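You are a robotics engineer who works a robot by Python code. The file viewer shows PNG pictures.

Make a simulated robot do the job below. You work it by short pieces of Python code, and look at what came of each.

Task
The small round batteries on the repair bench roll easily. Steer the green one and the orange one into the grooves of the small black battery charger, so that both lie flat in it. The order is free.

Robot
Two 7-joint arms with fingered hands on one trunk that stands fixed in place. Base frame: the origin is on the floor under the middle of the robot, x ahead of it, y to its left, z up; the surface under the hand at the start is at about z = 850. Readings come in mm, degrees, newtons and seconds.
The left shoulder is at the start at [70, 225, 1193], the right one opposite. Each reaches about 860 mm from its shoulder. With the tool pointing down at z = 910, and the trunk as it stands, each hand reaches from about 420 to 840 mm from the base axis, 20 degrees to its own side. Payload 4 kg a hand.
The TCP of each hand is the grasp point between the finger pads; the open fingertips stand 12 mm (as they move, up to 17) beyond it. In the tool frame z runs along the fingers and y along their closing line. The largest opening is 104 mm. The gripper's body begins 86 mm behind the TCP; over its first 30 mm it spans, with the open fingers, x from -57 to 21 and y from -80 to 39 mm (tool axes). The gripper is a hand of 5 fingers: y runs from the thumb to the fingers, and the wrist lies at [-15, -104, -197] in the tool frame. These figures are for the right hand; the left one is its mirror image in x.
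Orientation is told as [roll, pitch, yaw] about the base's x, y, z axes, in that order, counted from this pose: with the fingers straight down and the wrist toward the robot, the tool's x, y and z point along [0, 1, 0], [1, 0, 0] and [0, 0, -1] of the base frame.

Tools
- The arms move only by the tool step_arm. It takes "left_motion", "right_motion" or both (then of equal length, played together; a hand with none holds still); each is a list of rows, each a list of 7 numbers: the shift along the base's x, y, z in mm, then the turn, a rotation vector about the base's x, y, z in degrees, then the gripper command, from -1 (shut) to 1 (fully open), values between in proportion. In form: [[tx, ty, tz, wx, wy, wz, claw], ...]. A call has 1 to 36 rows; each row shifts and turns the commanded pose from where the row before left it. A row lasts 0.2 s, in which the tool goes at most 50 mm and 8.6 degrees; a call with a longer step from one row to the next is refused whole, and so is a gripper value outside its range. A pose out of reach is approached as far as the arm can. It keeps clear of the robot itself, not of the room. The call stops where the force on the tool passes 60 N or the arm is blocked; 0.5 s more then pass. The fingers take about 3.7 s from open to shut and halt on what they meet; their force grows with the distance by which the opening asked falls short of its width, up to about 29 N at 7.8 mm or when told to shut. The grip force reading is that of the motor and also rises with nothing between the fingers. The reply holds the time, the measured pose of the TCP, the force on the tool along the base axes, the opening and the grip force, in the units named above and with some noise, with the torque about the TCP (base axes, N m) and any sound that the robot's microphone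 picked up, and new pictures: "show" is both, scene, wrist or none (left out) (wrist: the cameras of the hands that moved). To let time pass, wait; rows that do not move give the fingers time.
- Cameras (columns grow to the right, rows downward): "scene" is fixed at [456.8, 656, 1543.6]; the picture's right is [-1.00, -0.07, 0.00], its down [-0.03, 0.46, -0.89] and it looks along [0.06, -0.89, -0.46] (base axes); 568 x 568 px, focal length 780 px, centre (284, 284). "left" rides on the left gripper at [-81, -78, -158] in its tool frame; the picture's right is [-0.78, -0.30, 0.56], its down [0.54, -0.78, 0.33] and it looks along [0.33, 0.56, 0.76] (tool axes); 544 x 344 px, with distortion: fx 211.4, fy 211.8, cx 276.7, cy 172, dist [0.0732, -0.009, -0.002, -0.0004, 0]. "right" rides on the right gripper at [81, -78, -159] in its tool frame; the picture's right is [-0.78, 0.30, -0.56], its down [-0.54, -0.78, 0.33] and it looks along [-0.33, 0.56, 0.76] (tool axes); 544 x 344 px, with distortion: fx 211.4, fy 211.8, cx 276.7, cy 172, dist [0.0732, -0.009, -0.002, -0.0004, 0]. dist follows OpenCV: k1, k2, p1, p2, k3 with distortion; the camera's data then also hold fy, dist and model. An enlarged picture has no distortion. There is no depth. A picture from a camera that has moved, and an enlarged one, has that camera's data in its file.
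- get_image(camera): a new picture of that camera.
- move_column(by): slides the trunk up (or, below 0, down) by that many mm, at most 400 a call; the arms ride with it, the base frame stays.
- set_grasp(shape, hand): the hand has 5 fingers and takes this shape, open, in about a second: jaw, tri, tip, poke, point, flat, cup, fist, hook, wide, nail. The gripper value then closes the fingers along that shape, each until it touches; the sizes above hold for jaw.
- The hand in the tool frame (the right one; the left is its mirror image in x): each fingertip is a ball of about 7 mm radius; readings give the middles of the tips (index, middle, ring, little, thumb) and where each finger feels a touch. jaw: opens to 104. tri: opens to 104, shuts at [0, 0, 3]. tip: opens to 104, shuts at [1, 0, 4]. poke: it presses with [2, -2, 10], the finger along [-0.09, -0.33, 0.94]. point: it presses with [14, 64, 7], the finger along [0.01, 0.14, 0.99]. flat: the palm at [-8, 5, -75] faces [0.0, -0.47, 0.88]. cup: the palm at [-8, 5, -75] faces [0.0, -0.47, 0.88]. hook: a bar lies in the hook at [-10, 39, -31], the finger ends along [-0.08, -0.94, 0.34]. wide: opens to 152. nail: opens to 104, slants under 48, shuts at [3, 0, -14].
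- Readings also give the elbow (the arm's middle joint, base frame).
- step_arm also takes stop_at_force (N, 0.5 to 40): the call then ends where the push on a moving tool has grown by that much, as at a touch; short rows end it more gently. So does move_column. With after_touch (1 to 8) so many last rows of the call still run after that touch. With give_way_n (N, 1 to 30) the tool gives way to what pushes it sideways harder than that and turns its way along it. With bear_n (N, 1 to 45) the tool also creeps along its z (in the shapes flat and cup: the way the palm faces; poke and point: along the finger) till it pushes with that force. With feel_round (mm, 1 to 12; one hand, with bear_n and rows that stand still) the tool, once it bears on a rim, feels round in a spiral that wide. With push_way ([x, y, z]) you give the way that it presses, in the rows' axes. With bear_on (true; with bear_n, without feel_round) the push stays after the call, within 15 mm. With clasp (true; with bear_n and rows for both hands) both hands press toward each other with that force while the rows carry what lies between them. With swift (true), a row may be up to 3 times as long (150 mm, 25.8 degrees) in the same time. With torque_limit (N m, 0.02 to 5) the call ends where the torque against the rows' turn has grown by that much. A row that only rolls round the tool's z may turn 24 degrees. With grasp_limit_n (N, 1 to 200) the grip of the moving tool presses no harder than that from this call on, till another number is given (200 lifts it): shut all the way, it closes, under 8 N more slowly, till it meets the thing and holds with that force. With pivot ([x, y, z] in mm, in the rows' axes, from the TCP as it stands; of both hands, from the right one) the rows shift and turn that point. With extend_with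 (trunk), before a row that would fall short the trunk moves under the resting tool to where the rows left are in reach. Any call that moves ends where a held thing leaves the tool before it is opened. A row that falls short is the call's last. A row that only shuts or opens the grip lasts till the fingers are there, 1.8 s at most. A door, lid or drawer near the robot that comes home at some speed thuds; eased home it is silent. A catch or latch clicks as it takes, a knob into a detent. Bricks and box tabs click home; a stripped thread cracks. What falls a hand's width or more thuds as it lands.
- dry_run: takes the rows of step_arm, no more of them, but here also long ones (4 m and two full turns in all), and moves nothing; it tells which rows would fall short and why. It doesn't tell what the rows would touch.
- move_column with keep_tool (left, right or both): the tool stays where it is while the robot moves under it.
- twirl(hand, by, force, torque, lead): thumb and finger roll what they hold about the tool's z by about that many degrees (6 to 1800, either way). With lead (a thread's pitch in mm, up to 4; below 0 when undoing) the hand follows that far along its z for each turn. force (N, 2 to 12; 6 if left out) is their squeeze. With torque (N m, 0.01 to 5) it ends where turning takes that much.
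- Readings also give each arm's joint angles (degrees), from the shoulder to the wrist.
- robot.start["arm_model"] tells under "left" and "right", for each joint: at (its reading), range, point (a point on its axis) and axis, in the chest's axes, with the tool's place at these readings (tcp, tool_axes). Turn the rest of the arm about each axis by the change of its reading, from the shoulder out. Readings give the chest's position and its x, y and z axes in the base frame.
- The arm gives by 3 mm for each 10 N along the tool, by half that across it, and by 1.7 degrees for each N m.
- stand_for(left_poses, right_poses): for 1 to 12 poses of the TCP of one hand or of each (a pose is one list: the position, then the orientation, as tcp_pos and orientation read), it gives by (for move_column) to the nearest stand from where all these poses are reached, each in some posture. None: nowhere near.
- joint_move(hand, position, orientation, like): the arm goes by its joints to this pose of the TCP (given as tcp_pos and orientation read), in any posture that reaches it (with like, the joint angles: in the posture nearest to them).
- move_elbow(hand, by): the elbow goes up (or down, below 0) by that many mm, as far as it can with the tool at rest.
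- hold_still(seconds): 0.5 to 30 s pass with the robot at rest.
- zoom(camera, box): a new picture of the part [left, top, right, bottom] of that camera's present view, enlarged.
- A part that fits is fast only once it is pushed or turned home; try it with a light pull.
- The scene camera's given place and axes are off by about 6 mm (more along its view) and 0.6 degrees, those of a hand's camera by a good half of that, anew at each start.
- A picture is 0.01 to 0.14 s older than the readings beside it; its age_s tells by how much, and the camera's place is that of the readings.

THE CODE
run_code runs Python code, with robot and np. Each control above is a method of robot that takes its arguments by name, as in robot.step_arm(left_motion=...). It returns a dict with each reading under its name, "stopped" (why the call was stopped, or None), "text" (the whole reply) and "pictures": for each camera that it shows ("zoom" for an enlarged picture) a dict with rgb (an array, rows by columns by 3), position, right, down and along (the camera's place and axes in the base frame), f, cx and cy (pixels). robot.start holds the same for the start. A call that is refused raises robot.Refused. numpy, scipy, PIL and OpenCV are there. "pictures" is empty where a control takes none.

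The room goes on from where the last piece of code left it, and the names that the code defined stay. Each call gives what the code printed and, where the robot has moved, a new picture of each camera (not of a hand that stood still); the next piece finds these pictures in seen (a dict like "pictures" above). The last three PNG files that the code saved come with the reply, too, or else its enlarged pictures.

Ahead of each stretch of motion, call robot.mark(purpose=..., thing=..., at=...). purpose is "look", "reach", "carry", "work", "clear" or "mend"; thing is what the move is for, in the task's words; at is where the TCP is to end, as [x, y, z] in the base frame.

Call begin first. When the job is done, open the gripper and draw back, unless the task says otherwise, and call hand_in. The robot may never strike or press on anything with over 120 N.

Request:
begin()

```text
The code runs in /workdir/runs/start0.
time_s: 0.0
left_tcp_pos: [610.0, -42.9, 1151.2]
left_orientation: [0.1, 0.0, 0.1]
left_wrist_force: [0.7, 0.2, 0.2]
left_torque: [0.01, 0.01, -0.01]
left_opening: 103.6
left_grip_force: 0.0
left_shape: jaw
left_fingertips: [[-6.2, 58.4, 2.9], [10.5, 59.2, 3.9], [27.8, 60.6, 0.1], [42.5, 56.8, -19.4], [0.4, -58.7, 2.3]]
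left_joint angles: [76.2, -9.1, -36.4, 76.9, 17.5, -113.1, 41.3]
left_elbow: [390.4, 159.4, 1131.6]
right_tcp_pos: [387.7, -427.7, 1082.5]
right_orientation: [0.0, -0.1, 0.0]
right_wrist_force: [-0.5, -0.2, 0.3]
right_torque: [-0.02, 0.0, 0.03]
right_opening: 103.6
right_grip_force: 0.0
right_shape: jaw
right_fingertips: [[6.0, 57.8, 2.4], [-11.2, 59.4, 4.3], [-27.4, 58.8, 0.4], [-43.1, 56.9, -19.3], [-0.2, -59.2, 2.1]]
right_joint angles: [-1.1, 63.9, 40.3, 128.2, 73.3, -101.7, 19.8]
right_elbow: [83.2, -527.2, 1057.1]
trunk travel left (down, up): [-688.0, 252.0]
chest position: [-0.1, -0.9, 1192.2]
chest axes: [[1.0, 0.0002, -0.0002], [-0.0002, 1.0, 0.0002], [0.0002, -0.0002, 1.0]]
at 0 s; pictures: scene, right, left
```

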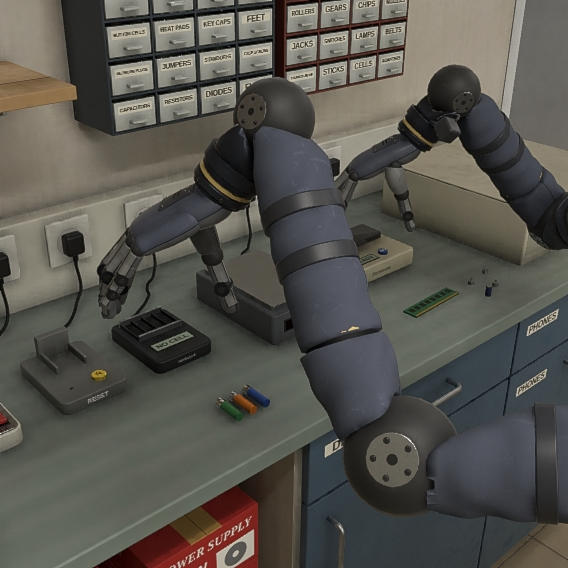

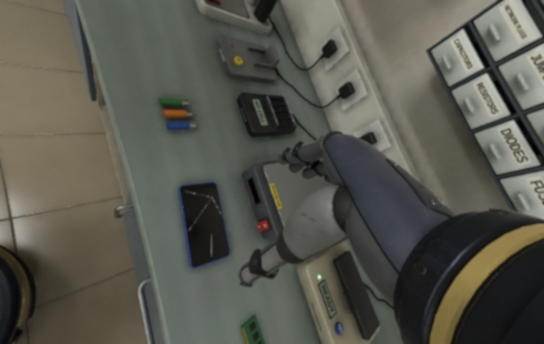

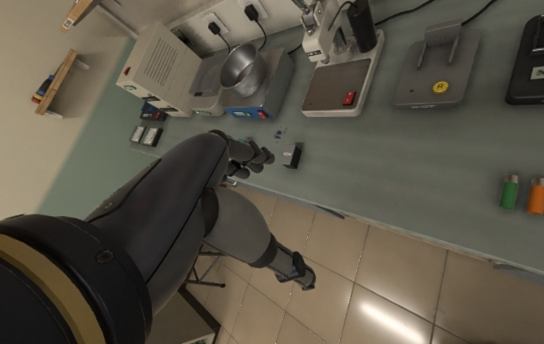

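```python
from PIL import Image
print(robot.start.keys())
for k,p in robot.start['pictures'].items():
    print(k,{a:(b if a!='rgb' else b.shape) for a,b in p.items()})
print(robot.start['arm_model'])
z1=robot.zoom(camera='scene',box=[100,280,290,440])
z2=robot.zoom(camera='scene',box=[195,365,290,440])
z3=robot.zoom(camera='scene',box=[105,295,220,385])
print(z1['text'])
```

```text
dict_keys(['stopped', 'text', 'time_s', 'left_tcp_pos', 'left_orientation', 'left_wrist_force', 'left_torque', 'left_opening', 'left_grip_force', 'left_shape', 'left_fingertips', 'left_joint angles', 'left_elbow', 'right_tcp_pos', 'right_orientation', 'right_wrist_force', 'right_torque', 'right_opening', 'right_grip_force', 'right_shape', 'right_fingertips', 'right_joint angles', 'right_elbow', 'trunk travel left (down, up)', 'chest position', 'chest axes', 'pictures', 'arm_model'])
scene {'position': array([ 456.8,  656. , 1543.6]), 'right': array([-0.9978, -0.0658,  0.    ]), 'down': array([-0.0303,  0.4602, -0.8873]), 'along': array([ 0.0584, -0.8854, -0.4612]), 'f': 780.3, 'cx': 284.0, 'cy': 284.0, 'age_s': 0.086, 'rgb': (568, 568, 3)}
right {'position': array([ 308.7, -346.2, 1241.6]), 'right': array([ 0.2965, -0.7754,  0.5576]), 'down': array([-0.7763, -0.5357, -0.3322]), 'along': array([ 0.5563, -0.3343, -0.7607]), 'f': 211.4, 'cx': 276.7, 'cy': 172.0, 'fy': 211.8, 'dist': array([ 0.0732, -0.009 , -0.002 , -0.0004,  0.    ]), 'model': 'radial', 'age_s': 0.115, 'rgb': (344, 544, 3)}
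left {'position': array([ 531.4, -123.8, 1310.5]), 'right': array([-0.2947, -0.7763, -0.5572]), 'down': array([-0.7781,  0.5335, -0.3316]), 'along': array([ 0.5547,  0.3359, -0.7612]), 'f': 211.4, 'cx': 276.7, 'cy': 172.0, 'fy': 211.8, 'dist': array([ 0.0732, -0.009 , -0.002 , -0.0004,  0.    ]), 'model': 'radial', 'age_s': 0.106, 'rgb': (344, 544, 3)}
{'left': {'at': [76.18, -9.05, -36.39, 76.92, 17.47, -113.14, 41.26], 'range': [[-66.0, 170.0], [-23.0, 147.0], [-147.0, 147.0], [2.0, 144.0], [-164.0, 164.0], [-115.0, 115.0], [-172.0, 172.0]], 'point': [[69.8, 155.3, 0.0], [69.8, 225.3, 0.0], [164.7, 209.7, -23.3], [388.3, 161.6, -61.7], [437.9, 101.1, 2.5], [504.5, -26.7, 156.4], [537.6, -26.7, 112.5]], 'axis': [[0.0, -1.0, 0.0002], [0.2387, 0.0002, 0.9711], [-0.959, 0.1574, 0.2357], [-0.2646, -0.7951, -0.5457], [-0.316, 0.6061, -0.7299], [-0.5259, -0.7522, -0.3969], [-0.602, -0.0005, 0.7985]], 'slides': [False, False, False, False, False, False, False], 'tcp': [609.0, -41.6, -40.8], 'tool_axes': [[-0.0009, 1.0, -0.0001], [1.0, 0.0009, 0.0002], [0.0002, -0.0001, -1.0]]}, 'right': {'at': [-1.14, 63.89, 40.28, 128.19, 73.33, -101.68, 19.79], 'range': [[-66.0, 170.0], [-23.0, 147.0], [-147.0, 147.0], [2.0, 144.0], [-164.0, 164.0], [-115.0, 115.0], [-172.0, 172.0]], 'point': [[69.8, -154.7, 0.1], [69.8, -224.7, 0.1], [68.9, -313.6, -43.4], [82.4, -526.8, -133.7], [152.8, -511.5, -62.6], [282.2, -441.6, 88.4], [315.3, -441.6, 44.5]], 'axis': [[0.0, -1.0, 0.0002], [-0.9998, 0.0, 0.0197], [-0.0087, -0.8981, -0.4398], [-0.6328, -0.3356, 0.6978], [0.6139, 0.3318, 0.7163], [0.2706, -0.9409, 0.2039], [0.6019, 0.0, -0.7985]], 'slides': [False, False, False, False, False, False, False], 'tcp': [386.6, -426.6, -108.8], 'tool_axes': [[-0.0002, 1.0, -0.0001], [1.0, 0.0002, 0.0001], [0.0001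, -0.0001, -1.0]]}}
2.99 times; it has an f, cx and cy of its own
at 0 s; pictures: 002_zoom.png, 003_zoom.png, 004_zoom.png
```

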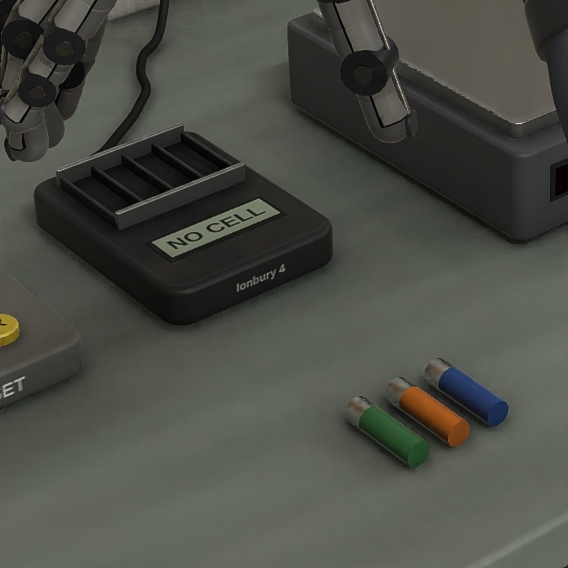

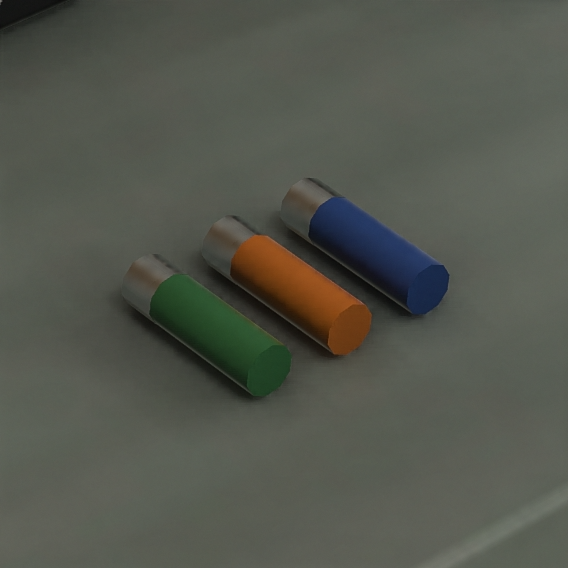

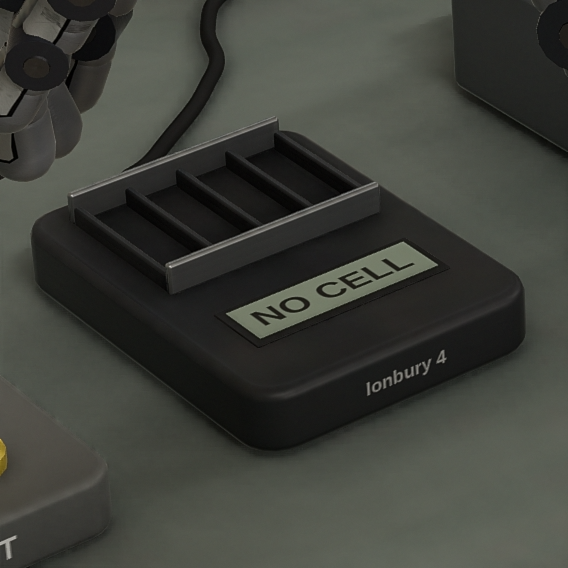

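```python
Z={}
Z['s_bat']=z2['pictures']['zoom']; Z['s_chg']=z3['pictures']['zoom']; Z['s_all']=z1['pictures']['zoom']
Z['r_bat']=robot.zoom(camera='right',box=[135,85,225,145])['pictures']['zoom']
Z['r_chg']=robot.zoom(camera='right',box=[220,82,315,145])['pictures']['zoom']
Z['l_bat']=robot.zoom(camera='left',box=[444,155,544,235])['pictures']['zoom']
for k,p in Z.items():
    print(k,{a:(b if a!='rgb' else b.shape) for a,b in p.items()})
```

```text
s_bat {'position': array([ 456.8,  656. , 1543.6]), 'right': array([-0.9978, -0.0658,  0.    ]), 'down': array([-0.0303,  0.4602, -0.8873]), 'along': array([ 0.0584, -0.8854, -0.4612]), 'f': 4665.3, 'cx': 532.1, 'cy': -424.5, 'age_s': 0.086, 'rgb': (568, 568, 3)}
s_chg {'position': array([ 456.8,  656. , 1543.6]), 'right': array([-0.9978, -0.0658,  0.    ]), 'down': array([-0.0303,  0.4602, -0.8873]), 'along': array([ 0.0584, -0.8854, -0.4612]), 'f': 3853.9, 'cx': 884.1, 'cy': 7.4, 'age_s': 0.086, 'rgb': (568, 568, 3)}
s_all {'position': array([ 456.8,  656. , 1543.6]), 'right': array([-0.9978, -0.0658,  0.    ]), 'down': array([-0.0303,  0.4602, -0.8873]), 'along': array([ 0.0584, -0.8854, -0.4612]), 'f': 2332.6, 'cx': 550.1, 'cy': 56.8, 'age_s': 0.086, 'rgb': (568, 568, 3)}
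r_bat {'position': array([ 308.7, -346.2, 1241.6]), 'right': array([ 0.2965, -0.7754,  0.5576]), 'down': array([-0.7763, -0.5357, -0.3322]), 'along': array([ 0.5563, -0.3343, -0.7607]), 'f': 1232.6, 'cx': 820.4, 'cy': 496.8, 'age_s': 0.115, 'rgb': (346, 544, 3)}
r_chg {'position': array([ 308.7, -346.2, 1241.6]), 'right': array([ 0.2965, -0.7754,  0.5576]), 'down': array([-0.7763, -0.5357, -0.3322]), 'along': array([ 0.5563, -0.3343, -0.7607]), 'f': 1183.4, 'cx': 322.5, 'cy': 495.0, 'age_s': 0.115, 'rgb': (346, 544, 3)}
l_bat {'position': array([ 531.4, -123.8, 1310.5]), 'right': array([-0.2947, -0.7763, -0.5572]), 'down': array([-0.7781,  0.5335, -0.3316]), 'along': array([ 0.5547,  0.3359, -0.7612]), 'f': 952.9, 'cx': -635.9, 'cy': 72.5, 'age_s': 0.106, 'rgb': (346, 544, 3)}
at 0 s; pictures: 005_zoom.png, 006_zoom.png, 007_zoom.png
```

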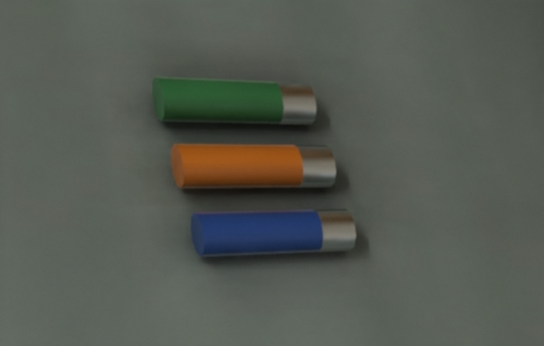

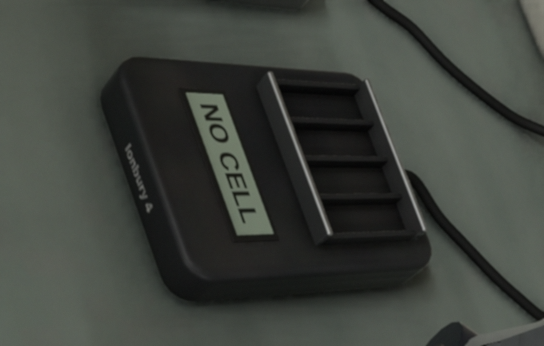

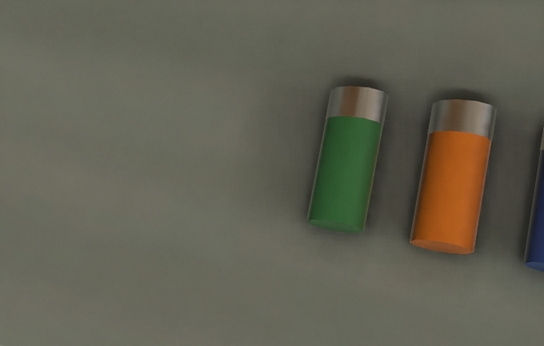

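```python
import cv2
np.set_printoptions(precision=2,suppress=True)
def ray(p,u,v):
    if 'dist' in p and p.get('dist') is not None:
        K=np.array([[p['f'],0,p['cx']],[0,p.get('fy',p['f']),p['cy']],[0,0,1]])
        x,y=cv2.undistortPoints(np.array([[[u,v]]],float),K,np.array(p['dist']))[0,0]
    else:
        x=(u-p['cx'])/p['f'];y=(v-p['cy'])/p['f']
    d=np.array(p['along'])+x*np.array(p['right'])+y*np.array(p['down'])
    return np.array(p['position'],float),d/np.linalg.norm(d)
def onz(p,u,v,z):
    o,d=ray(p,u,v);return o+d*(z-o[2])/d[2]
def tri(*obs):
    A=np.zeros((3,3));b=np.zeros(3);R=[ray(*o) for o in obs]
    for o,d in R:
        M=np.eye(3)-np.outer(d,d);A+=M;b+=M@o
    X=np.linalg.solve(A,b)
    return X,np.array([np.linalg.norm(np.cross(X-o,d)) for o,d in R])
def proj(p,X):
    d=np.array(X,float)-p['position'];x=d@p['right']/(d@p['along']);y=d@p['down']/(d@p['along'])
    if 'dist' in p and p.get('dist') is not None:
        k1,k2,p1,p2,k3=p['dist'];r2=x*x+y*y;s=1+k1*r2+k2*r2**2+k3*r2**3
        x,y=x*s+2*p1*x*y+p2*(r2+2*x*x),y*s+p1*(r2+2*y*y)+2*p2*x*y
    return np.stack([p['cx']+p['f']*x,p['cy']+p.get('fy',p['f'])*y],-1)
print('near ends')
print(tri((Z['s_bat'],269,370),(Z['r_bat'],159,99),(Z['l_bat'],335,226)))
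print(tri((Z['s_bat'],350,329),(Z['r_bat'],178,166),(Z['l_bat'],441,247)))
print(tri((Z['s_bat'],427,289),(Z['r_bat'],198,234)))
for k,pts in dict(s_bat=[(269,370),(350,329),(427,289),(144,279),(224,241),(302,203)],r_bat=[(159,99),(178,166),(198,234),(311,105),(330,167),(350,230)],l_bat=[(335,226),(441,247),(359,93),(463,106)]).items():
    print(k,[onz(Z[k],*q,857) for q in pts])
print('charger rail tops')
for a,b in [((168,265),(270,73)),((378,184),(331,235)),((70,195),(366,81)),((276,118),(424,231))]:
    print(tri((Z['s_chg'],*a),(Z['r_chg'],*b)))
print('lcd')
for a,b in [((226,314),(186,93)),((259,338),(222,95)),((403,241),(236,234)),((437,264),(274,234))]:
    pass
for a,b in [((259,338),(186,93)),((226,314),(222,95)),((437,264),(236,234)),((403,241),(274,234))]:
    print(tri((Z['s_chg'],*a),(Z['r_chg'],*b)))
```

```text
near ends
(array([ 575.23, -244.17,  855.61]), array([4.62, 3.75, 1.73]))
(array([ 557.47, -261.72,  855.7 ]), array([4.57, 3.77, 1.66]))
(array([ 540.96, -278.71,  855.12]), array([4.15, 4.15]))
s_bat [array([ 579.6 , -244.79,  857.  ]), array([ 561.81, -262.3 ,  857.  ]), array([ 544.5 , -279.79,  857.  ]), array([ 614.7 , -279.31,  857.  ]), array([ 596.95, -296.51,  857.  ]), array([ 579.25, -314.1 ,  857.  ])]
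r_bat [array([ 570.19, -243.39,  857.  ]), array([ 552.58, -260.82,  857.  ]), array([ 535.2 , -278.32,  857.  ]), array([ 604.26, -278.26,  857.  ]), array([ 586.74, -295.62,  857.  ]), array([ 569.42, -313.11,  857.  ])]
l_bat [array([ 573.75, -244.9 ,  857.  ]), array([ 556.13, -262.42,  857.  ]), array([ 608.75, -279.37,  857.  ]), array([ 591.47, -297.  ,  857.  ])]
charger rail tops
(array([ 759.34, -407.24,  881.6 ]), array([5.34, 5.34]))
(array([ 700.68, -466.27,  880.67]), array([5.14, 5.14]))
(array([ 803.25, -450.74,  880.53]), array([5.77, 5.77]))
(array([ 744.7 , -509.25,  879.99]), array([5.88, 5.88]))
lcd
(array([ 724.07, -380.74,  871.9 ]), array([5.23, 5.23]))
(array([ 738.05, -394.69,  871.7 ]), array([5.17, 5.17]))
(array([ 674.16, -429.58,  872.07]), array([5.47, 5.47]))
(array([ 688.59, -444.82,  871.42]), array([5.23, 5.23]))
at 0 s; pictures: none, as the robot has not moved
```

```python
print(robot.stand_for(right_poses=[[590,-262,862,0,0,-45],[760,-450,888,0,0,-45],[760,-450,930,0,0,-45],[745,-465,888,0,0,-45]])['text'])
cur=np.array(robot.start['right_tcp_pos'])
r=robot.dry_run(right_motion=[[*(np.array([590,-262,930])-cur),0,0,-45,0.3],[0,0,-68,0,0,0,0.3],[0,0,60,0,0,0,0],[170,-188,0,0,0,0,0],[0,0,-35,0,0,0,0]])
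print(r['text'])
S0=robot.start['pictures']['scene']
print('box',onz(S0,519,265,849),onz(S0,383,212,849))
print('scale',onz(S0,275,345,849),onz(S0,197,297,849))
Z['s_g']=robot.zoom(camera='scene',box=[112,300,192,350])['pictures']['zoom']
Z['r_g']=robot.zoom(camera='right',box=[258,88,302,132])['pictures']['zoom']
def show(p,name,scale=2,gamma=0.6,crop=None):
    im=(255*(p['rgb']/255.)**gamma).astype(np.uint8)
    if crop: im=im[crop[1]:crop[3],crop[0]:crop[2]]
    im=cv2.resize(im,None,fx=scale,fy=scale,interpolation=cv2.INTER_CUBIC)
    Image.fromarray(im).save(name)
show(Z['s_g'],'a.png');show(Z['r_g'],'b.png')
for k in ['s_g','r_g']: print(Z[k]['f'],Z[k]['cx'],Z[k]['cy'],Z[k]['rgb'].shape)
```

```text
by: None
every row is in reach
right fingertips at the last pose, as now bent (base frame): [[804.0, -486.0, 886.0], [793.0, -499.0, 885.0], [781.0, -511.0, 889.0], [769.0, -520.0, 908.0], [717.0, -407.0, 887.0]]
box [  75.42 -792.03  849.  ] [  337.04 -1058.33   849.  ]
scale [ 545.22 -455.05  849.  ] [ 703.63 -614.17  849.  ]
5540.0 1221.2 -7.1 (568, 568, 3)
1697.8 245.7 664.5 (346, 544, 3)
at 0 s; pictures: scene, a.png, b.png
```

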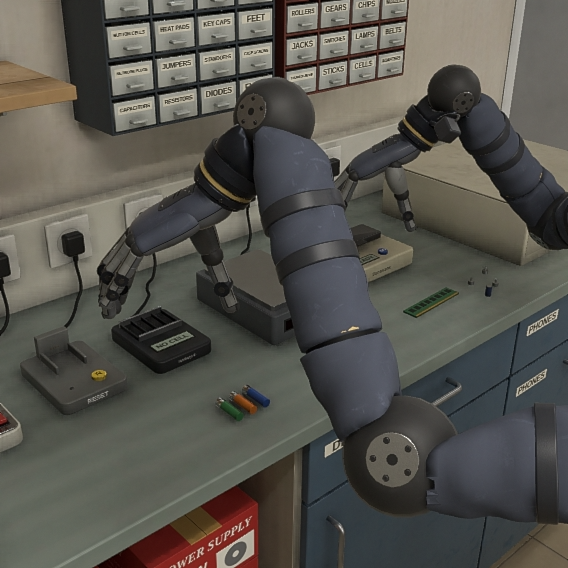

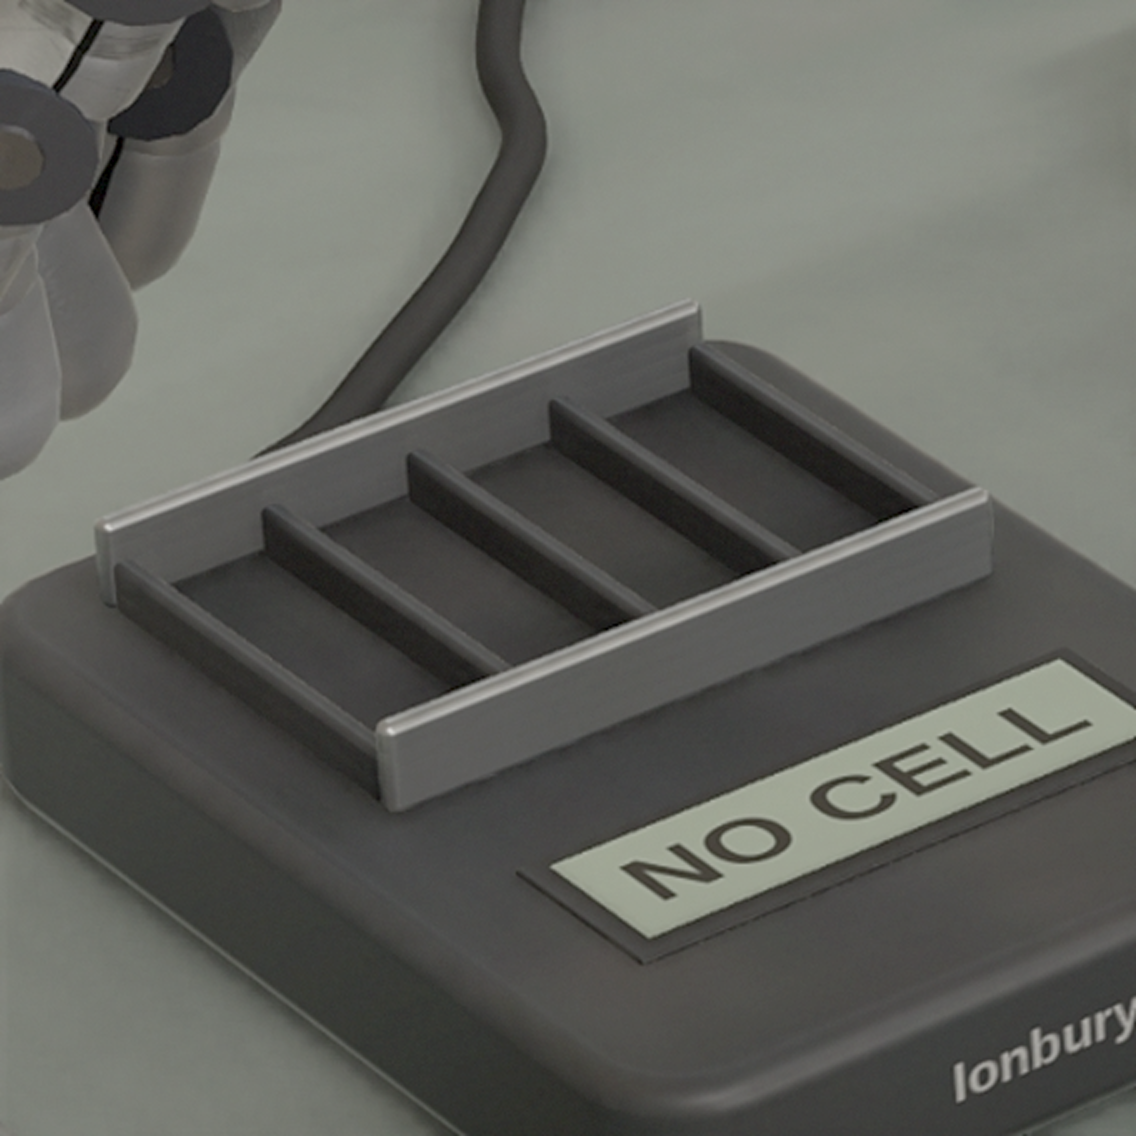

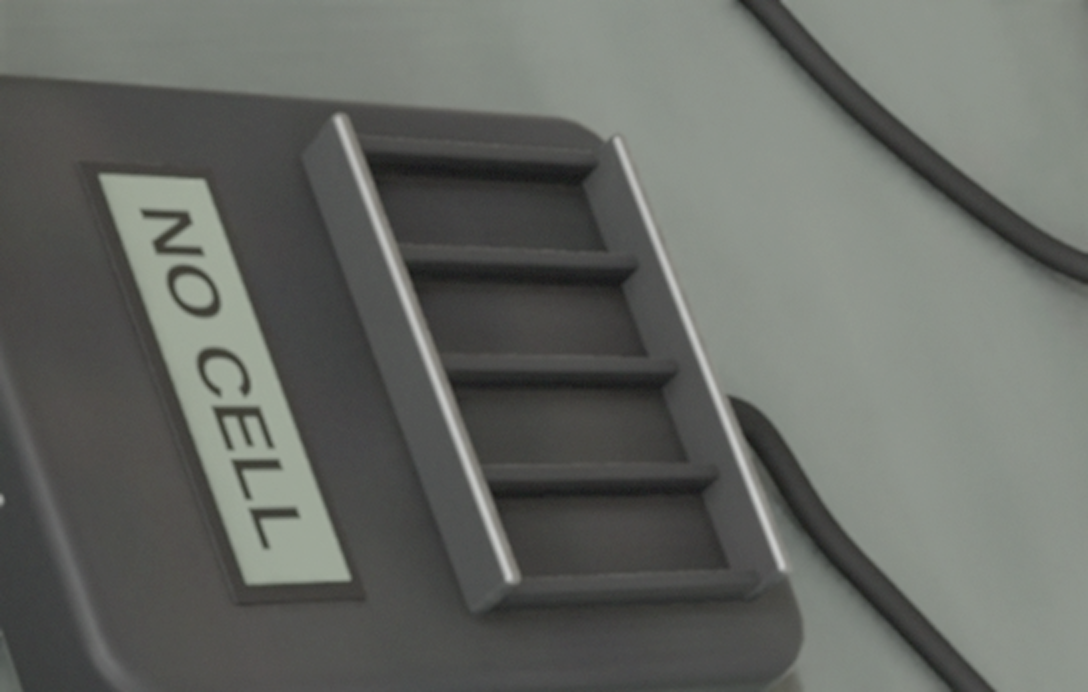

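```python
from scipy.spatial.transform import Rotation as Rot
from scipy.optimize import least_squares
for P in [[590,-262,862,0,0,-45],[773,-437,892,0,0,-45],[760,-450,892,0,0,-45],[760,-450,930,0,0,-45],[745,-465,892,0,0,-45]]:
    print(P,robot.stand_for(right_poses=[P])['text'])
AM=robot.start['arm_model']['right']
def fk(q,chest=np.array([-0.1,-0.9,1192.2])):
    R=np.eye(3);t=np.zeros(3);pts=[]
    for i in range(7):
        a=np.array(AM['axis'][i]);p=np.array(AM['point'][i])
        pts.append(R@p+t+chest)
        Ri=Rot.from_rotvec(a/np.linalg.norm(a)*np.radians(q[i]-AM['at'][i])).as_matrix()
        t=t+R@(p-Ri@p);R=R@Ri
    return R@np.array(AM['tcp'])+t+chest,R@np.array(AM['tool_axes']).T,pts
R0=np.array([[0,1,0],[1,0,0],[0,0,-1.]]).T
def Rtool(o): return Rot.from_euler('xyz',o,degrees=True).as_matrix()@R0
def ik(p,o,q0):
    Rt=Rtool(o);lo,hi=np.array(AM['range']).T
    def f(q):
        x,R,_=fk(q);return np.r_[x-p,300*Rot.from_matrix(R@Rt.T).as_rotvec(),0.02*(q-q0)]
    s=least_squares(f,q0,bounds=(lo,hi));return s.x,np.linalg.norm(s.fun[:6])
q=np.array(AM['at'])
for P in [[490,-340,1000,0,0,-22],[590,-262,920,0,0,-45],[590,-262,862,0,0,-45],[680,-350,920,0,0,-45],[760,-450,920,0,0,-45],[760,-450,892,0,0,-45],[773,-437,892,0,0,-45],[745,-465,892,0,0,-45]]:
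    q,e=ik(np.array(P[:3]),P[3:],q);print(P,q,round(e,2),fk(q)[2][3])
for tgt in [[773,-437,888],[780,-444,885],[790,-454,885],[745,-465,885],[760,-480,885]]:
    r=robot.dry_run(right_motion=[[*(np.array([590,-262,930])-cur),0,0,-45,0.3],[0,0,-68,0,0,0,0.3],[0,0,60,0,0,0,0],[tgt[0]-590,tgt[1]+262,0,0,0,0,0],[0,0,tgt[2]-922,0,0,0,0]])
    print(tgt,r['text'].split('right fingertips')[0])
print(r.keys())
```

```text
[590, -262, 862, 0, 0, -45] by: 0.0
[773, -437, 892, 0, 0, -45] by: None
[760, -450, 892, 0, 0, -45] by: None
[760, -450, 930, 0, 0, -45] by: None
[745, -465, 892, 0, 0, -45] by: None
[490, -340, 1000, 0, 0, -22] [  28.15   43.09   -6.94  125.27   30.81 -110.77   43.  ] 0.01 [ 201.72 -449.37  987.8 ]
[590, -262, 920, 0, 0, -45] [  39.29   23.07  -28.23   99.8     2.75 -109.94   62.95] 0.01 [ 278.01 -346.28  965.65]
[590, -262, 862, 0, 0, -45] [  33.99   23.09  -29.66   96.43    0.76 -102.2    65.98] 0.0 [ 256.03 -345.97  947.11]
[680, -350, 920, 0, 0, -45] [ 49.79  25.07 -25.62  74.21   6.82 -92.69  54.12] 0.01 [ 312.46 -357.66 1010.76]
[760, -450, 920, 0, 0, -45] [ 70.62  20.98 -25.86  27.33   7.81 -66.21  41.42] 0.03 [ 369.33 -335.66 1106.05]
[760, -450, 892, 0, 0, -45] [ 70.11  19.83 -26.17  22.76   7.38 -61.59  42.22] 0.0 [ 370.58 -329.32 1102.62]
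[773, -437, 892, 0, 0, -45] [ 77.28  14.94 -27.59   7.23   6.2  -54.02  42.49] 2.87 [ 387.   -301.79 1138.94]
[745, -465, 892, 0, 0, -45] [ 65.09  23.87 -25.28  32.93   9.17 -65.9   41.83] 0.01 [ 354.2  -351.39 1080.19]
[773, -437, 888] every row is in reach

[780, -444, 885] right hand would fall short: row 4, 5 (row 4: the arm is stretched; short by 7.0 mm and 0.0 degrees; no clear posture reaches the last pose from here; it does with the tool turned by [0.0, -30.0, 0.0] degrees about the base axes; with extend_with the robot looks for a place from which the rows are in reach)

[790, -454, 885] right hand would fall short: row 4, 5 (row 4: the arm is stretched; short by 22.0 mm and 0.0 degrees; no clear posture reaches the last pose from here; with extend_with the robot looks for a place from which the rows are in reach)

[745, -465, 885] every row is in reach

[760, -480, 885] every row is in reach

dict_keys(['stopped', 'text', 'every row is in reach', 'right fingertips at the last pose, as now bent (base frame)', 'pictures'])
at 0 s; pictures: scene
```

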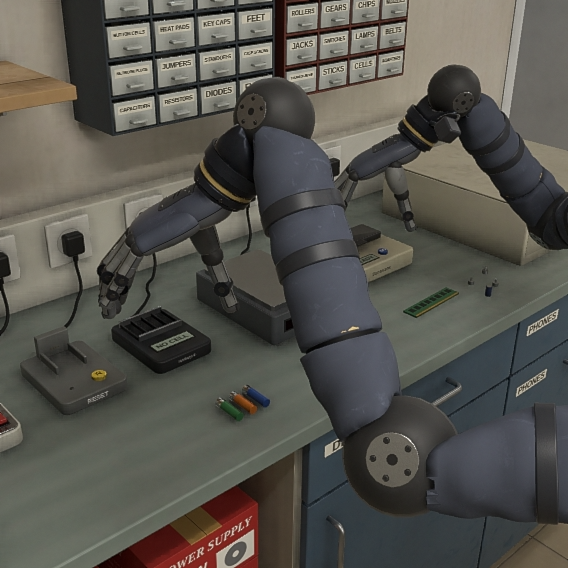

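```python
def claw(w): return float(np.clip(2*w/104-1,-1,1))
def ease(n):
    t=np.linspace(0,1,n+1);return 0.5-0.5*np.cos(np.pi*t)
def brief(r):
    for k in r:
        if k.startswith('right_') or k in('stopped','time_s','chest position') or 'sound' in k: print(k,r[k])
cmd=np.array([387.7,-427.7,1082.5]);cyaw=0.0
tgt=np.array([590,-262,900.])
robot.mark(purpose='reach',thing='green battery',at=[590,-262,863])
r=robot.set_grasp(shape='tip',hand='right');print(r['text'])
s=ease(11);rows=[[*((tgt-cmd)*(s[i+1]-s[i])),0,0,-45*(s[i+1]-s[i]),claw(104-38*min(1,(i+1)/8))] for i in range(11)]
r=robot.step_arm(right_motion=rows);cmd=tgt.copy();cyaw=-45.
print(r['text'])
```

```text
time_s: 0.9
left_tcp_pos: [609.9, -43.0, 1151.2]
left_orientation: [0.1, 0.0, 0.0]
left_wrist_force: [-0.3, 0.6, 0.7]
left_torque: [0.03, 0.0, -0.02]
left_opening: 103.6
left_grip_force: 0.1
left_shape: jaw
left_fingertips: [[-6.2, 58.4, 2.9], [10.5, 59.2, 3.9], [27.8, 60.6, 0.1], [42.5, 56.8, -19.4], [0.4, -58.7, 2.3]]
left_joint angles: [76.2, -9.0, -36.4, 76.9, 17.5, -113.1, 41.3]
left_elbow: [387.5, 161.4, 1131.1]
right_tcp_pos: [387.5, -427.8, 1082.5]
right_orientation: [0.0, -0.1, 0.0]
right_wrist_force: [0.4, 0.0, -0.8]
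right_torque: [-0.01, 0.01, -0.01]
right_opening: 103.3
right_grip_force: 0.1
right_shape: tip
right_fingertips: [[1.3, 57.3, 3.0], [-8.6, -4.3, -41.3], [-24.3, -8.2, -49.7], [-35.9, -9.8, -55.2], [-0.2, -59.2, 2.1]]
right_joint angles: [-1.1, 63.9, 40.3, 128.2, 73.3, -101.7, 19.8]
right_elbow: [83.2, -527.2, 1057.1]
trunk travel left (down, up): [-688.0, 252.0]
chest position: [-0.2, -0.9, 1192.2]
chest axes: [[1.0, -0.0001, -0.0001], [0.0001, 1.0, 0.0002], [0.0001, -0.0002, 1.0]]
time_s: 3.5
left_tcp_pos: [610.3, -43.0, 1150.9]
left_orientation: [0.1, 0.0, 0.1]
left_wrist_force: [0.3, 1.0, -0.5]
left_torque: [-0.01, -0.03, 0.04]
left_opening: 103.6
left_grip_force: 0.0
left_shape: jaw
left_fingertips: [[-6.2, 58.4, 2.9], [10.5, 59.2, 3.9], [27.8, 60.6, 0.1], [42.5, 56.8, -19.4], [0.4, -58.7, 2.3]]
left_joint angles: [76.1, -9.1, -36.4, 76.9, 17.4, -113.1, 41.3]
left_elbow: [388.9, 161.2, 1133.6]
right_tcp_pos: [587.1, -259.3, 901.1]
right_orientation: [-0.1, 0.3, -45.0]
right_wrist_force: [-0.8, 0.6, -0.5]
right_torque: [0.01, -0.01, 0.02]
right_opening: 67.2
right_grip_force: 0.0
right_shape: tip
right_fingertips: [[0.8, 39.7, 4.2], [-9.2, -3.7, -46.8], [-25.2, -7.0, -55.8], [-37.6, -9.0, -62.1], [-0.1, -40.6, 3.3]]
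right_joint angles: [43.0, 30.7, -39.7, 99.6, 13.0, -106.8, 74.2]
right_elbow: [277.6, -384.3, 992.8]
right joints allow a turn about the tool's z of: [100.0, -230.0]
trunk travel left (down, up): [-688.0, 252.0]
chest position: [0.1, -0.6, 1192.5]
chest axes: [[1.0, 0.0, -0.0003], [0.0, 1.0, 0.0], [0.0003, 0.0, 1.0]]
at 4 s; pictures: scene, right
```

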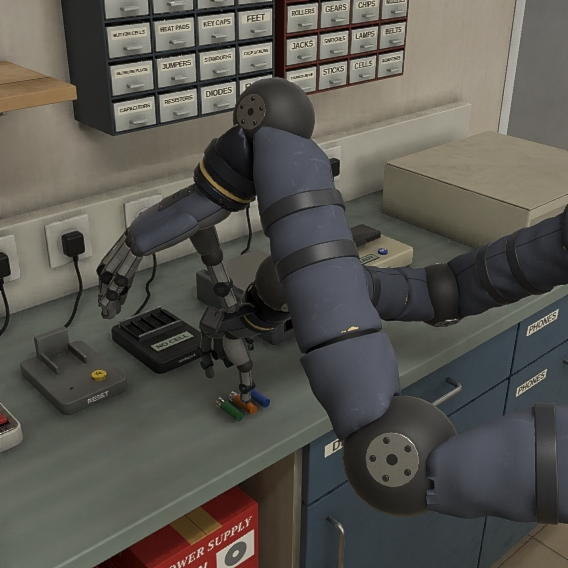

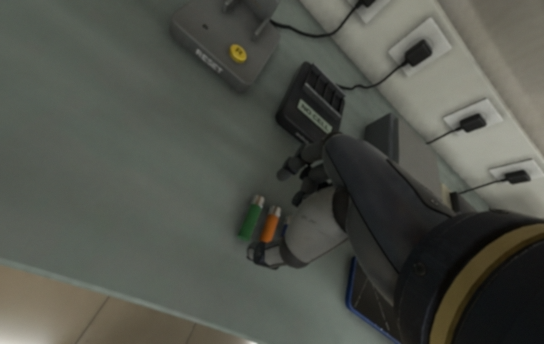

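```python
H1=r
g=robot.zoom(camera='right',box=[205,150,325,280]);Z['h1']=g['pictures']['zoom'];print(g['text'],g.keys())
Z['h1c']=robot.zoom(camera='right',box=[265,55,355,150])['pictures']['zoom']
Z['s1']=robot.zoom(camera='scene',box=[185,325,285,425])['pictures']['zoom']
def cam2tool(p):
    Rc=np.array([p['right'],p['down'],p['along']]).T
    R=Rc@RcT.T;return p['position']-R@pcT,R
p=robot.start['pictures']['right'];Rs=Rtool(robot.start['right_orientation'])
RcT=Rs.T@np.array([p['right'],p['down'],p['along']]).T;pcT=Rs.T@(p['position']-np.array(robot.start['right_tcp_pos']))
print(RcT,pcT,cam2tool(Z['h1']))
for k in ['h1','h1c','s1']: print(k,{a:(b if a!='rgb' else b.shape) for a,b in Z[k].items()})
show(Z['h1'],'a.png',3,0.7,[100,0,444,346]);show(Z['h1c'],'b.png',3,0.6,[100,0,444,346]);show(Z['s1'],'c.png',2,0.7)
```

```text
2.70 times; it has an f, cx and cy of its own dict_keys(['stopped', 'text', '2.70 times; it has an f, cx and cy of its own', 'pictures'])
[[-0.78 -0.54 -0.33]
 [ 0.3  -0.78  0.55]
 [-0.56  0.33  0.76]] [  81.5   -78.72 -159.24] (array([ 589.04, -259.95,  901.68]), array([[ 0.71,  0.71, -0.  ],
       [ 0.71, -0.71,  0.  ],
       [ 0.  , -0.  , -1.  ]]))
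h1 {'position': array([ 591.1, -146.8, 1061. ]), 'right': array([-0.34, -0.76,  0.56]), 'down': array([-0.93,  0.17, -0.33]), 'along': array([ 0.16, -0.63, -0.76]), 'f': 570.3, 'cx': 302.9, 'cy': 59.1, 'age_s': 0.101, 'rgb': (346, 544, 3)}
h1c {'position': array([ 591.1, -146.8, 1061. ]), 'right': array([-0.34, -0.76,  0.56]), 'down': array([-0.93,  0.17, -0.33]), 'along': array([ 0.16, -0.63, -0.76]), 'f': 790.9, 'cx': 148.8, 'cy': 426.5, 'age_s': 0.101, 'rgb': (346, 544, 3)}
s1 {'position': array([ 456.8,  656. , 1543.6]), 'right': array([-1.  , -0.07,  0.  ]), 'down': array([-0.03,  0.46, -0.89]), 'along': array([ 0.06, -0.89, -0.46]), 'f': 4432.0, 'cx': 562.3, 'cy': -232.9, 'age_s': 0.106, 'rgb': (568, 568, 3)}
at 4 s; pictures: a.png, b.png, c.png
```

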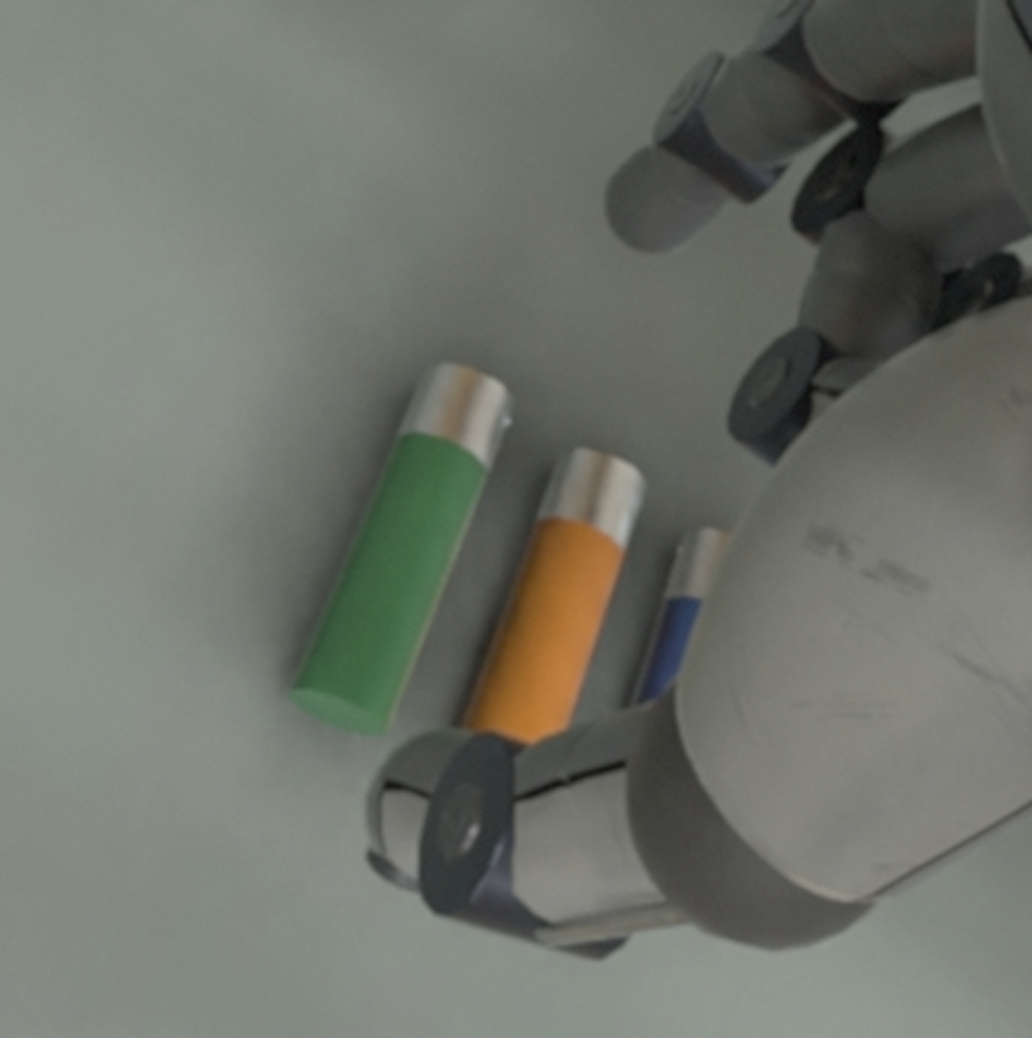

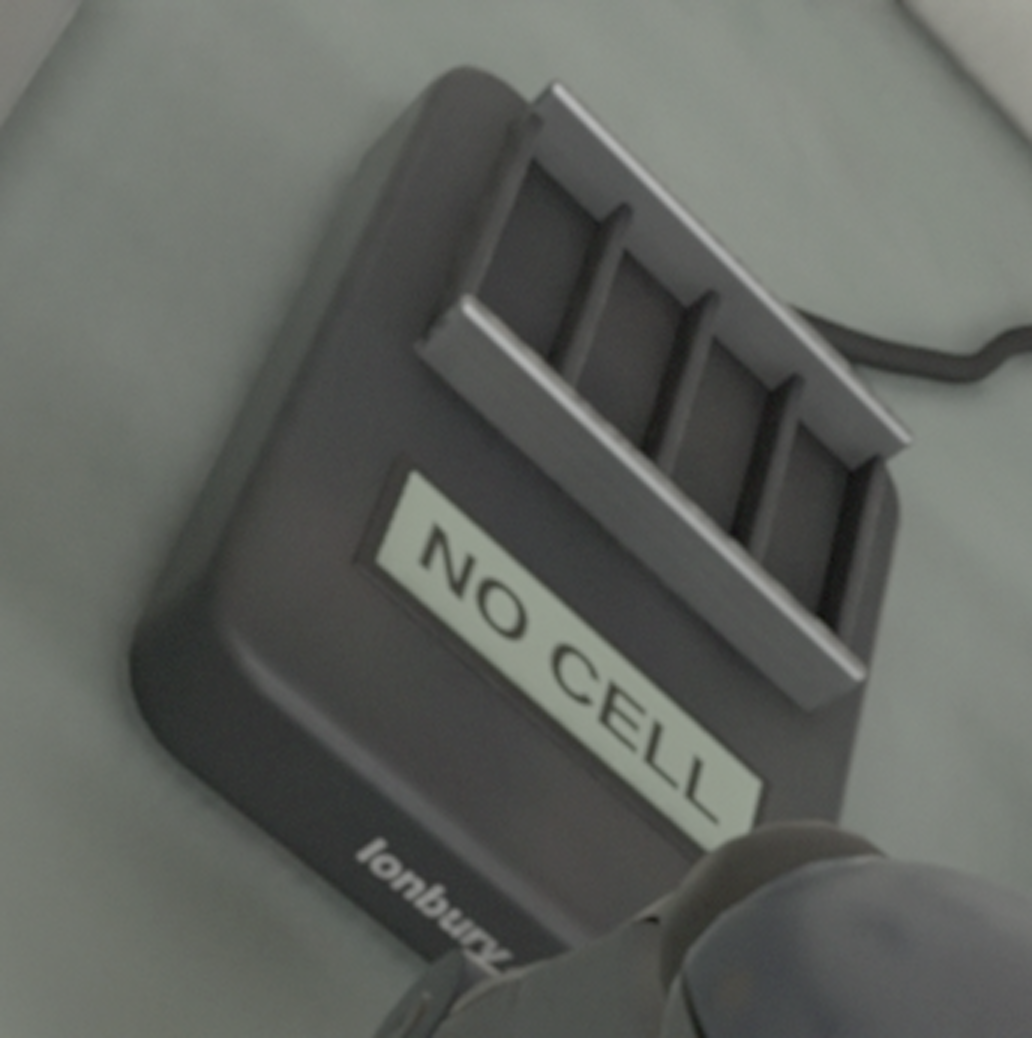

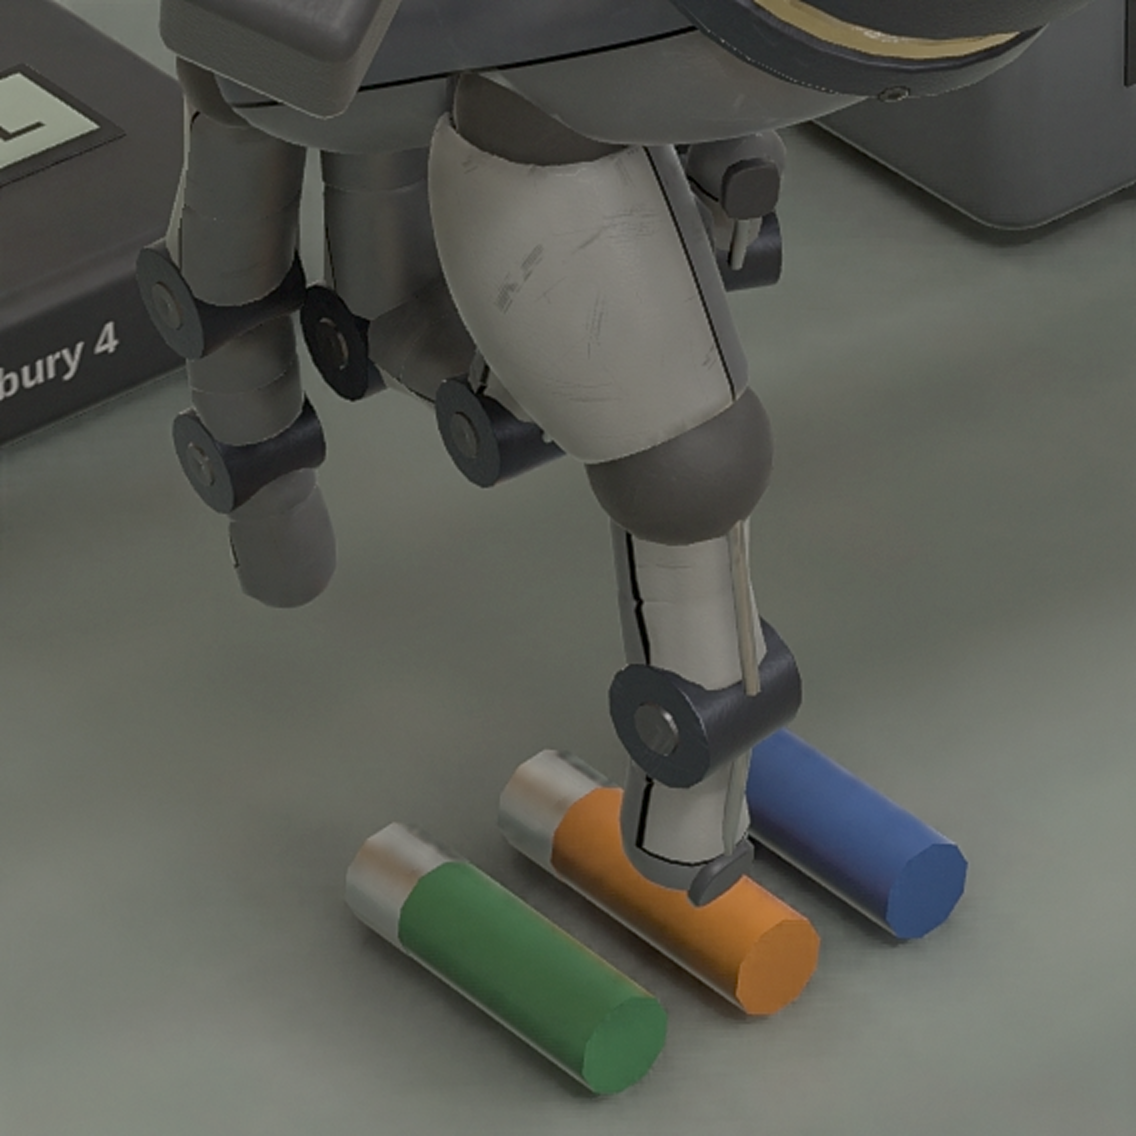

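```python
for i in range(3):
    p=robot.get_image(camera='right')['pictures']['right'];t,R=cam2tool(p);print(p['position'],t,Rot.from_matrix(R@R0.T).as_euler('xyz',degrees=True))
def A3(u,v): return (100+u/3,v/3)
def A2(u,v): return (u/2,v/2)
obs=[('gN','s_bat',269,370),('gN','r_bat',159,99),('gN','l_bat',335,226),('gN','h1',*A3(340,710)),('gN','s1',*A2(625,1044)),
('oN','s_bat',350,329),('oN','r_bat',178,166),('oN','l_bat',441,247),('oN','s1',*A2(778,967)),
('bN','s_bat',427,289),('bN','r_bat',198,234),('bN','s1',*A2(927,890)),
('nl','s_g',*A2(387,724)),('nr','s_g',*A2(982,489)),('fl','s_g',*A2(104,523)),('fr','s_g',*A2(694,302)),
('nl','r_g',*A2(340,117)),('nr','r_g',*A2(514,580)),('fl','r_g',*A2(617,138)),('fr','r_g',*A2(783,570)),
('nl','h1c',*A3(466,298)),('nr','h1c',*A3(862,677)),('fl','h1c',*A3(556,85)),('fr','h1c',*A3(910,438)),
('l1','s_g',*A2(551,867)),('l2','s_g',*A2(651,938)),('l3','s_g',*A2(1061,659)),
('l1','r_g',*A2(206,179)),('l2','r_g',*A2(98,174)),('l3','r_g',*A2(351,581)),
('l1','h1c',*A3(414,469)),('l2','h1c',*A3(375,558)),('l3','h1c',*A3(763,785)),
('i1','h1',*A3(652,203)),('t1','h1',*A3(440,803)),('i1','s1',*A2(287,560)),('t1','s1',*A2(685,828))]
t1,R1=cam2tool(Z['h1'])
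known={'i1':t1+R1@np.array(H1['right_fingertips'][0]),'t1':t1+R1@np.array(H1['right_fingertips'][4])}
def camof(k): return 0 if k[0]=='s' else (2 if k[0]=='l' else 1)
def corr(p,e):
    Rc=np.array([p['right'],p['down'],p['along']]).T
    Rn=Rc@Rot.from_rotvec(np.radians(e[3:])).as_matrix()
    q=dict(p);q['position']=p['position']+Rc@e[:3];q['right'],q['down'],q['along']=Rn.T;return q
def bundle(obs,known,verbose=True):
    names=sorted({o[0] for o in obs})
    X0=np.array([tri(*[(Z[o[1]],o[2],o[3]) for o in obs if o[0]==n])[0] if n not in known else known[n] for n in names])
    sig=np.array([[4,4,8,.4,.4,.4],[2,2,3,.25,.25,.25],[2,2,3,.25,.25,.25]])
    def f(x):
        E=x[:18].reshape(3,6);X=dict(zip(names,x[18:].reshape(-1,3)));res=[]
        for n,k,u,v in obs:
            p=corr(Z[k],E[camof(k)]);d=(X[n]-p['position'])@p['along']
            res+=list((proj(p,X[n])-[u,v])*d/p['f']/0.5)
        for n in known: res+=list((X[n]-known[n])/0.6)
        return np.r_[res,(E/sig).ravel()]
    s=least_squares(f,np.r_[np.zeros(18),X0.ravel()])
    E=s.x[:18].reshape(3,6);X=dict(zip(names,s.x[18:].reshape(-1,3)))
    if verbose:
        print(E);[print(n,X[n],known.get(n,'')) for n in names]
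        rr=s.fun[:2*len(obs)].reshape(-1,2)*0.5;print('rms',np.sqrt((rr**2).mean()),[(o[:2],x) for o,x in zip(obs,rr) if np.linalg.norm(x)>0.8])
    return E,X
E,X=bundle(obs,known)
```

```text
[ 591.1 -146.8 1061. ] [ 589.04 -259.95  901.68] [  0.02   0.05 -45.01]
[ 591.1 -146.8 1061. ] [ 589.04 -259.95  901.68] [  0.02   0.05 -45.01]
[ 591.1 -146.8 1061. ] [ 589.04 -259.95  901.68] [  0.02   0.05 -45.01]
[[-2.18  0.62  6.83 -0.13  0.61  0.18]
 [ 0.36  2.34 -4.86  0.01  0.26 -0.06]
 [ 0.2   1.77 -1.06 -0.16  0.06  0.17]]
bN [ 534.71 -279.14  855.26] 
fl [ 791.5 -449.5  884.9] 
fr [ 733.71 -507.5   884.11] 
gN [ 569.99 -244.06  855.81] 
i1 [ 617.29 -287.54  897.46] [ 617.67 -287.45  897.45]
l1 [ 728.51 -394.66  874.92] 
l2 [ 714.34 -380.31  874.76] 
l3 [ 678.83 -444.22  874.13] 
nl [ 748.96 -406.63  885.08] 
nr [ 690.97 -465.    883.96] 
oN [ 552.24 -261.55  855.49] 
t1 [ 560.59 -231.39  898.37] [ 560.27 -231.3   898.42]
rms 0.1652108287157786 []
at 4 s; pictures: none, as the robot has not moved
```

```python
def cylpts(N,ang,L=50,rad=7):
    a=np.array([np.cos(np.radians(ang)),np.sin(np.radians(ang)),0]);b=np.array([-a[1],a[0],0]);th=np.linspace(0,2*np.pi,40)
    c=rad*(np.outer(np.cos(th),b)+np.outer(np.sin(th),[0,0,1]))
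    return [N+c,N+L*a+c]
def overlay(p,e,lines,name,scale=3,gamma=0.7,crop=None):
    im=(255*(p['rgb']/255.)**gamma).astype(np.uint8);im=cv2.resize(im,None,fx=scale,fy=scale,interpolation=cv2.INTER_CUBIC)
    q=corr(p,e)
    for L in lines:
        uv=proj(q,np.array(L))*scale;cv2.polylines(im,[np.round(uv*16).astype(np.int32)],False,(255,0,0),1,cv2.LINE_AA,4)
    if crop: im=im[crop[1]*scale:crop[3]*scale,crop[0]*scale:crop[2]*scale]
    Image.fromarray(im).save(name)
L=cylpts(X['gN'],-45.2)+cylpts(X['oN'],-45.2)+cylpts(X['bN'],-45.2)
overlay(Z['h1'],E[1],L,'a.png',5,crop=[170,100,350,280]);overlay(Z['s_bat'],E[0],L,'b.png',3,crop=[100,160,470,420]);overlay(Z['r_bat'],E[1],L,'c.png',3,crop=[130,50,390,280])
```

```text
at 4 s; pictures: a.png, b.png, c.png
```

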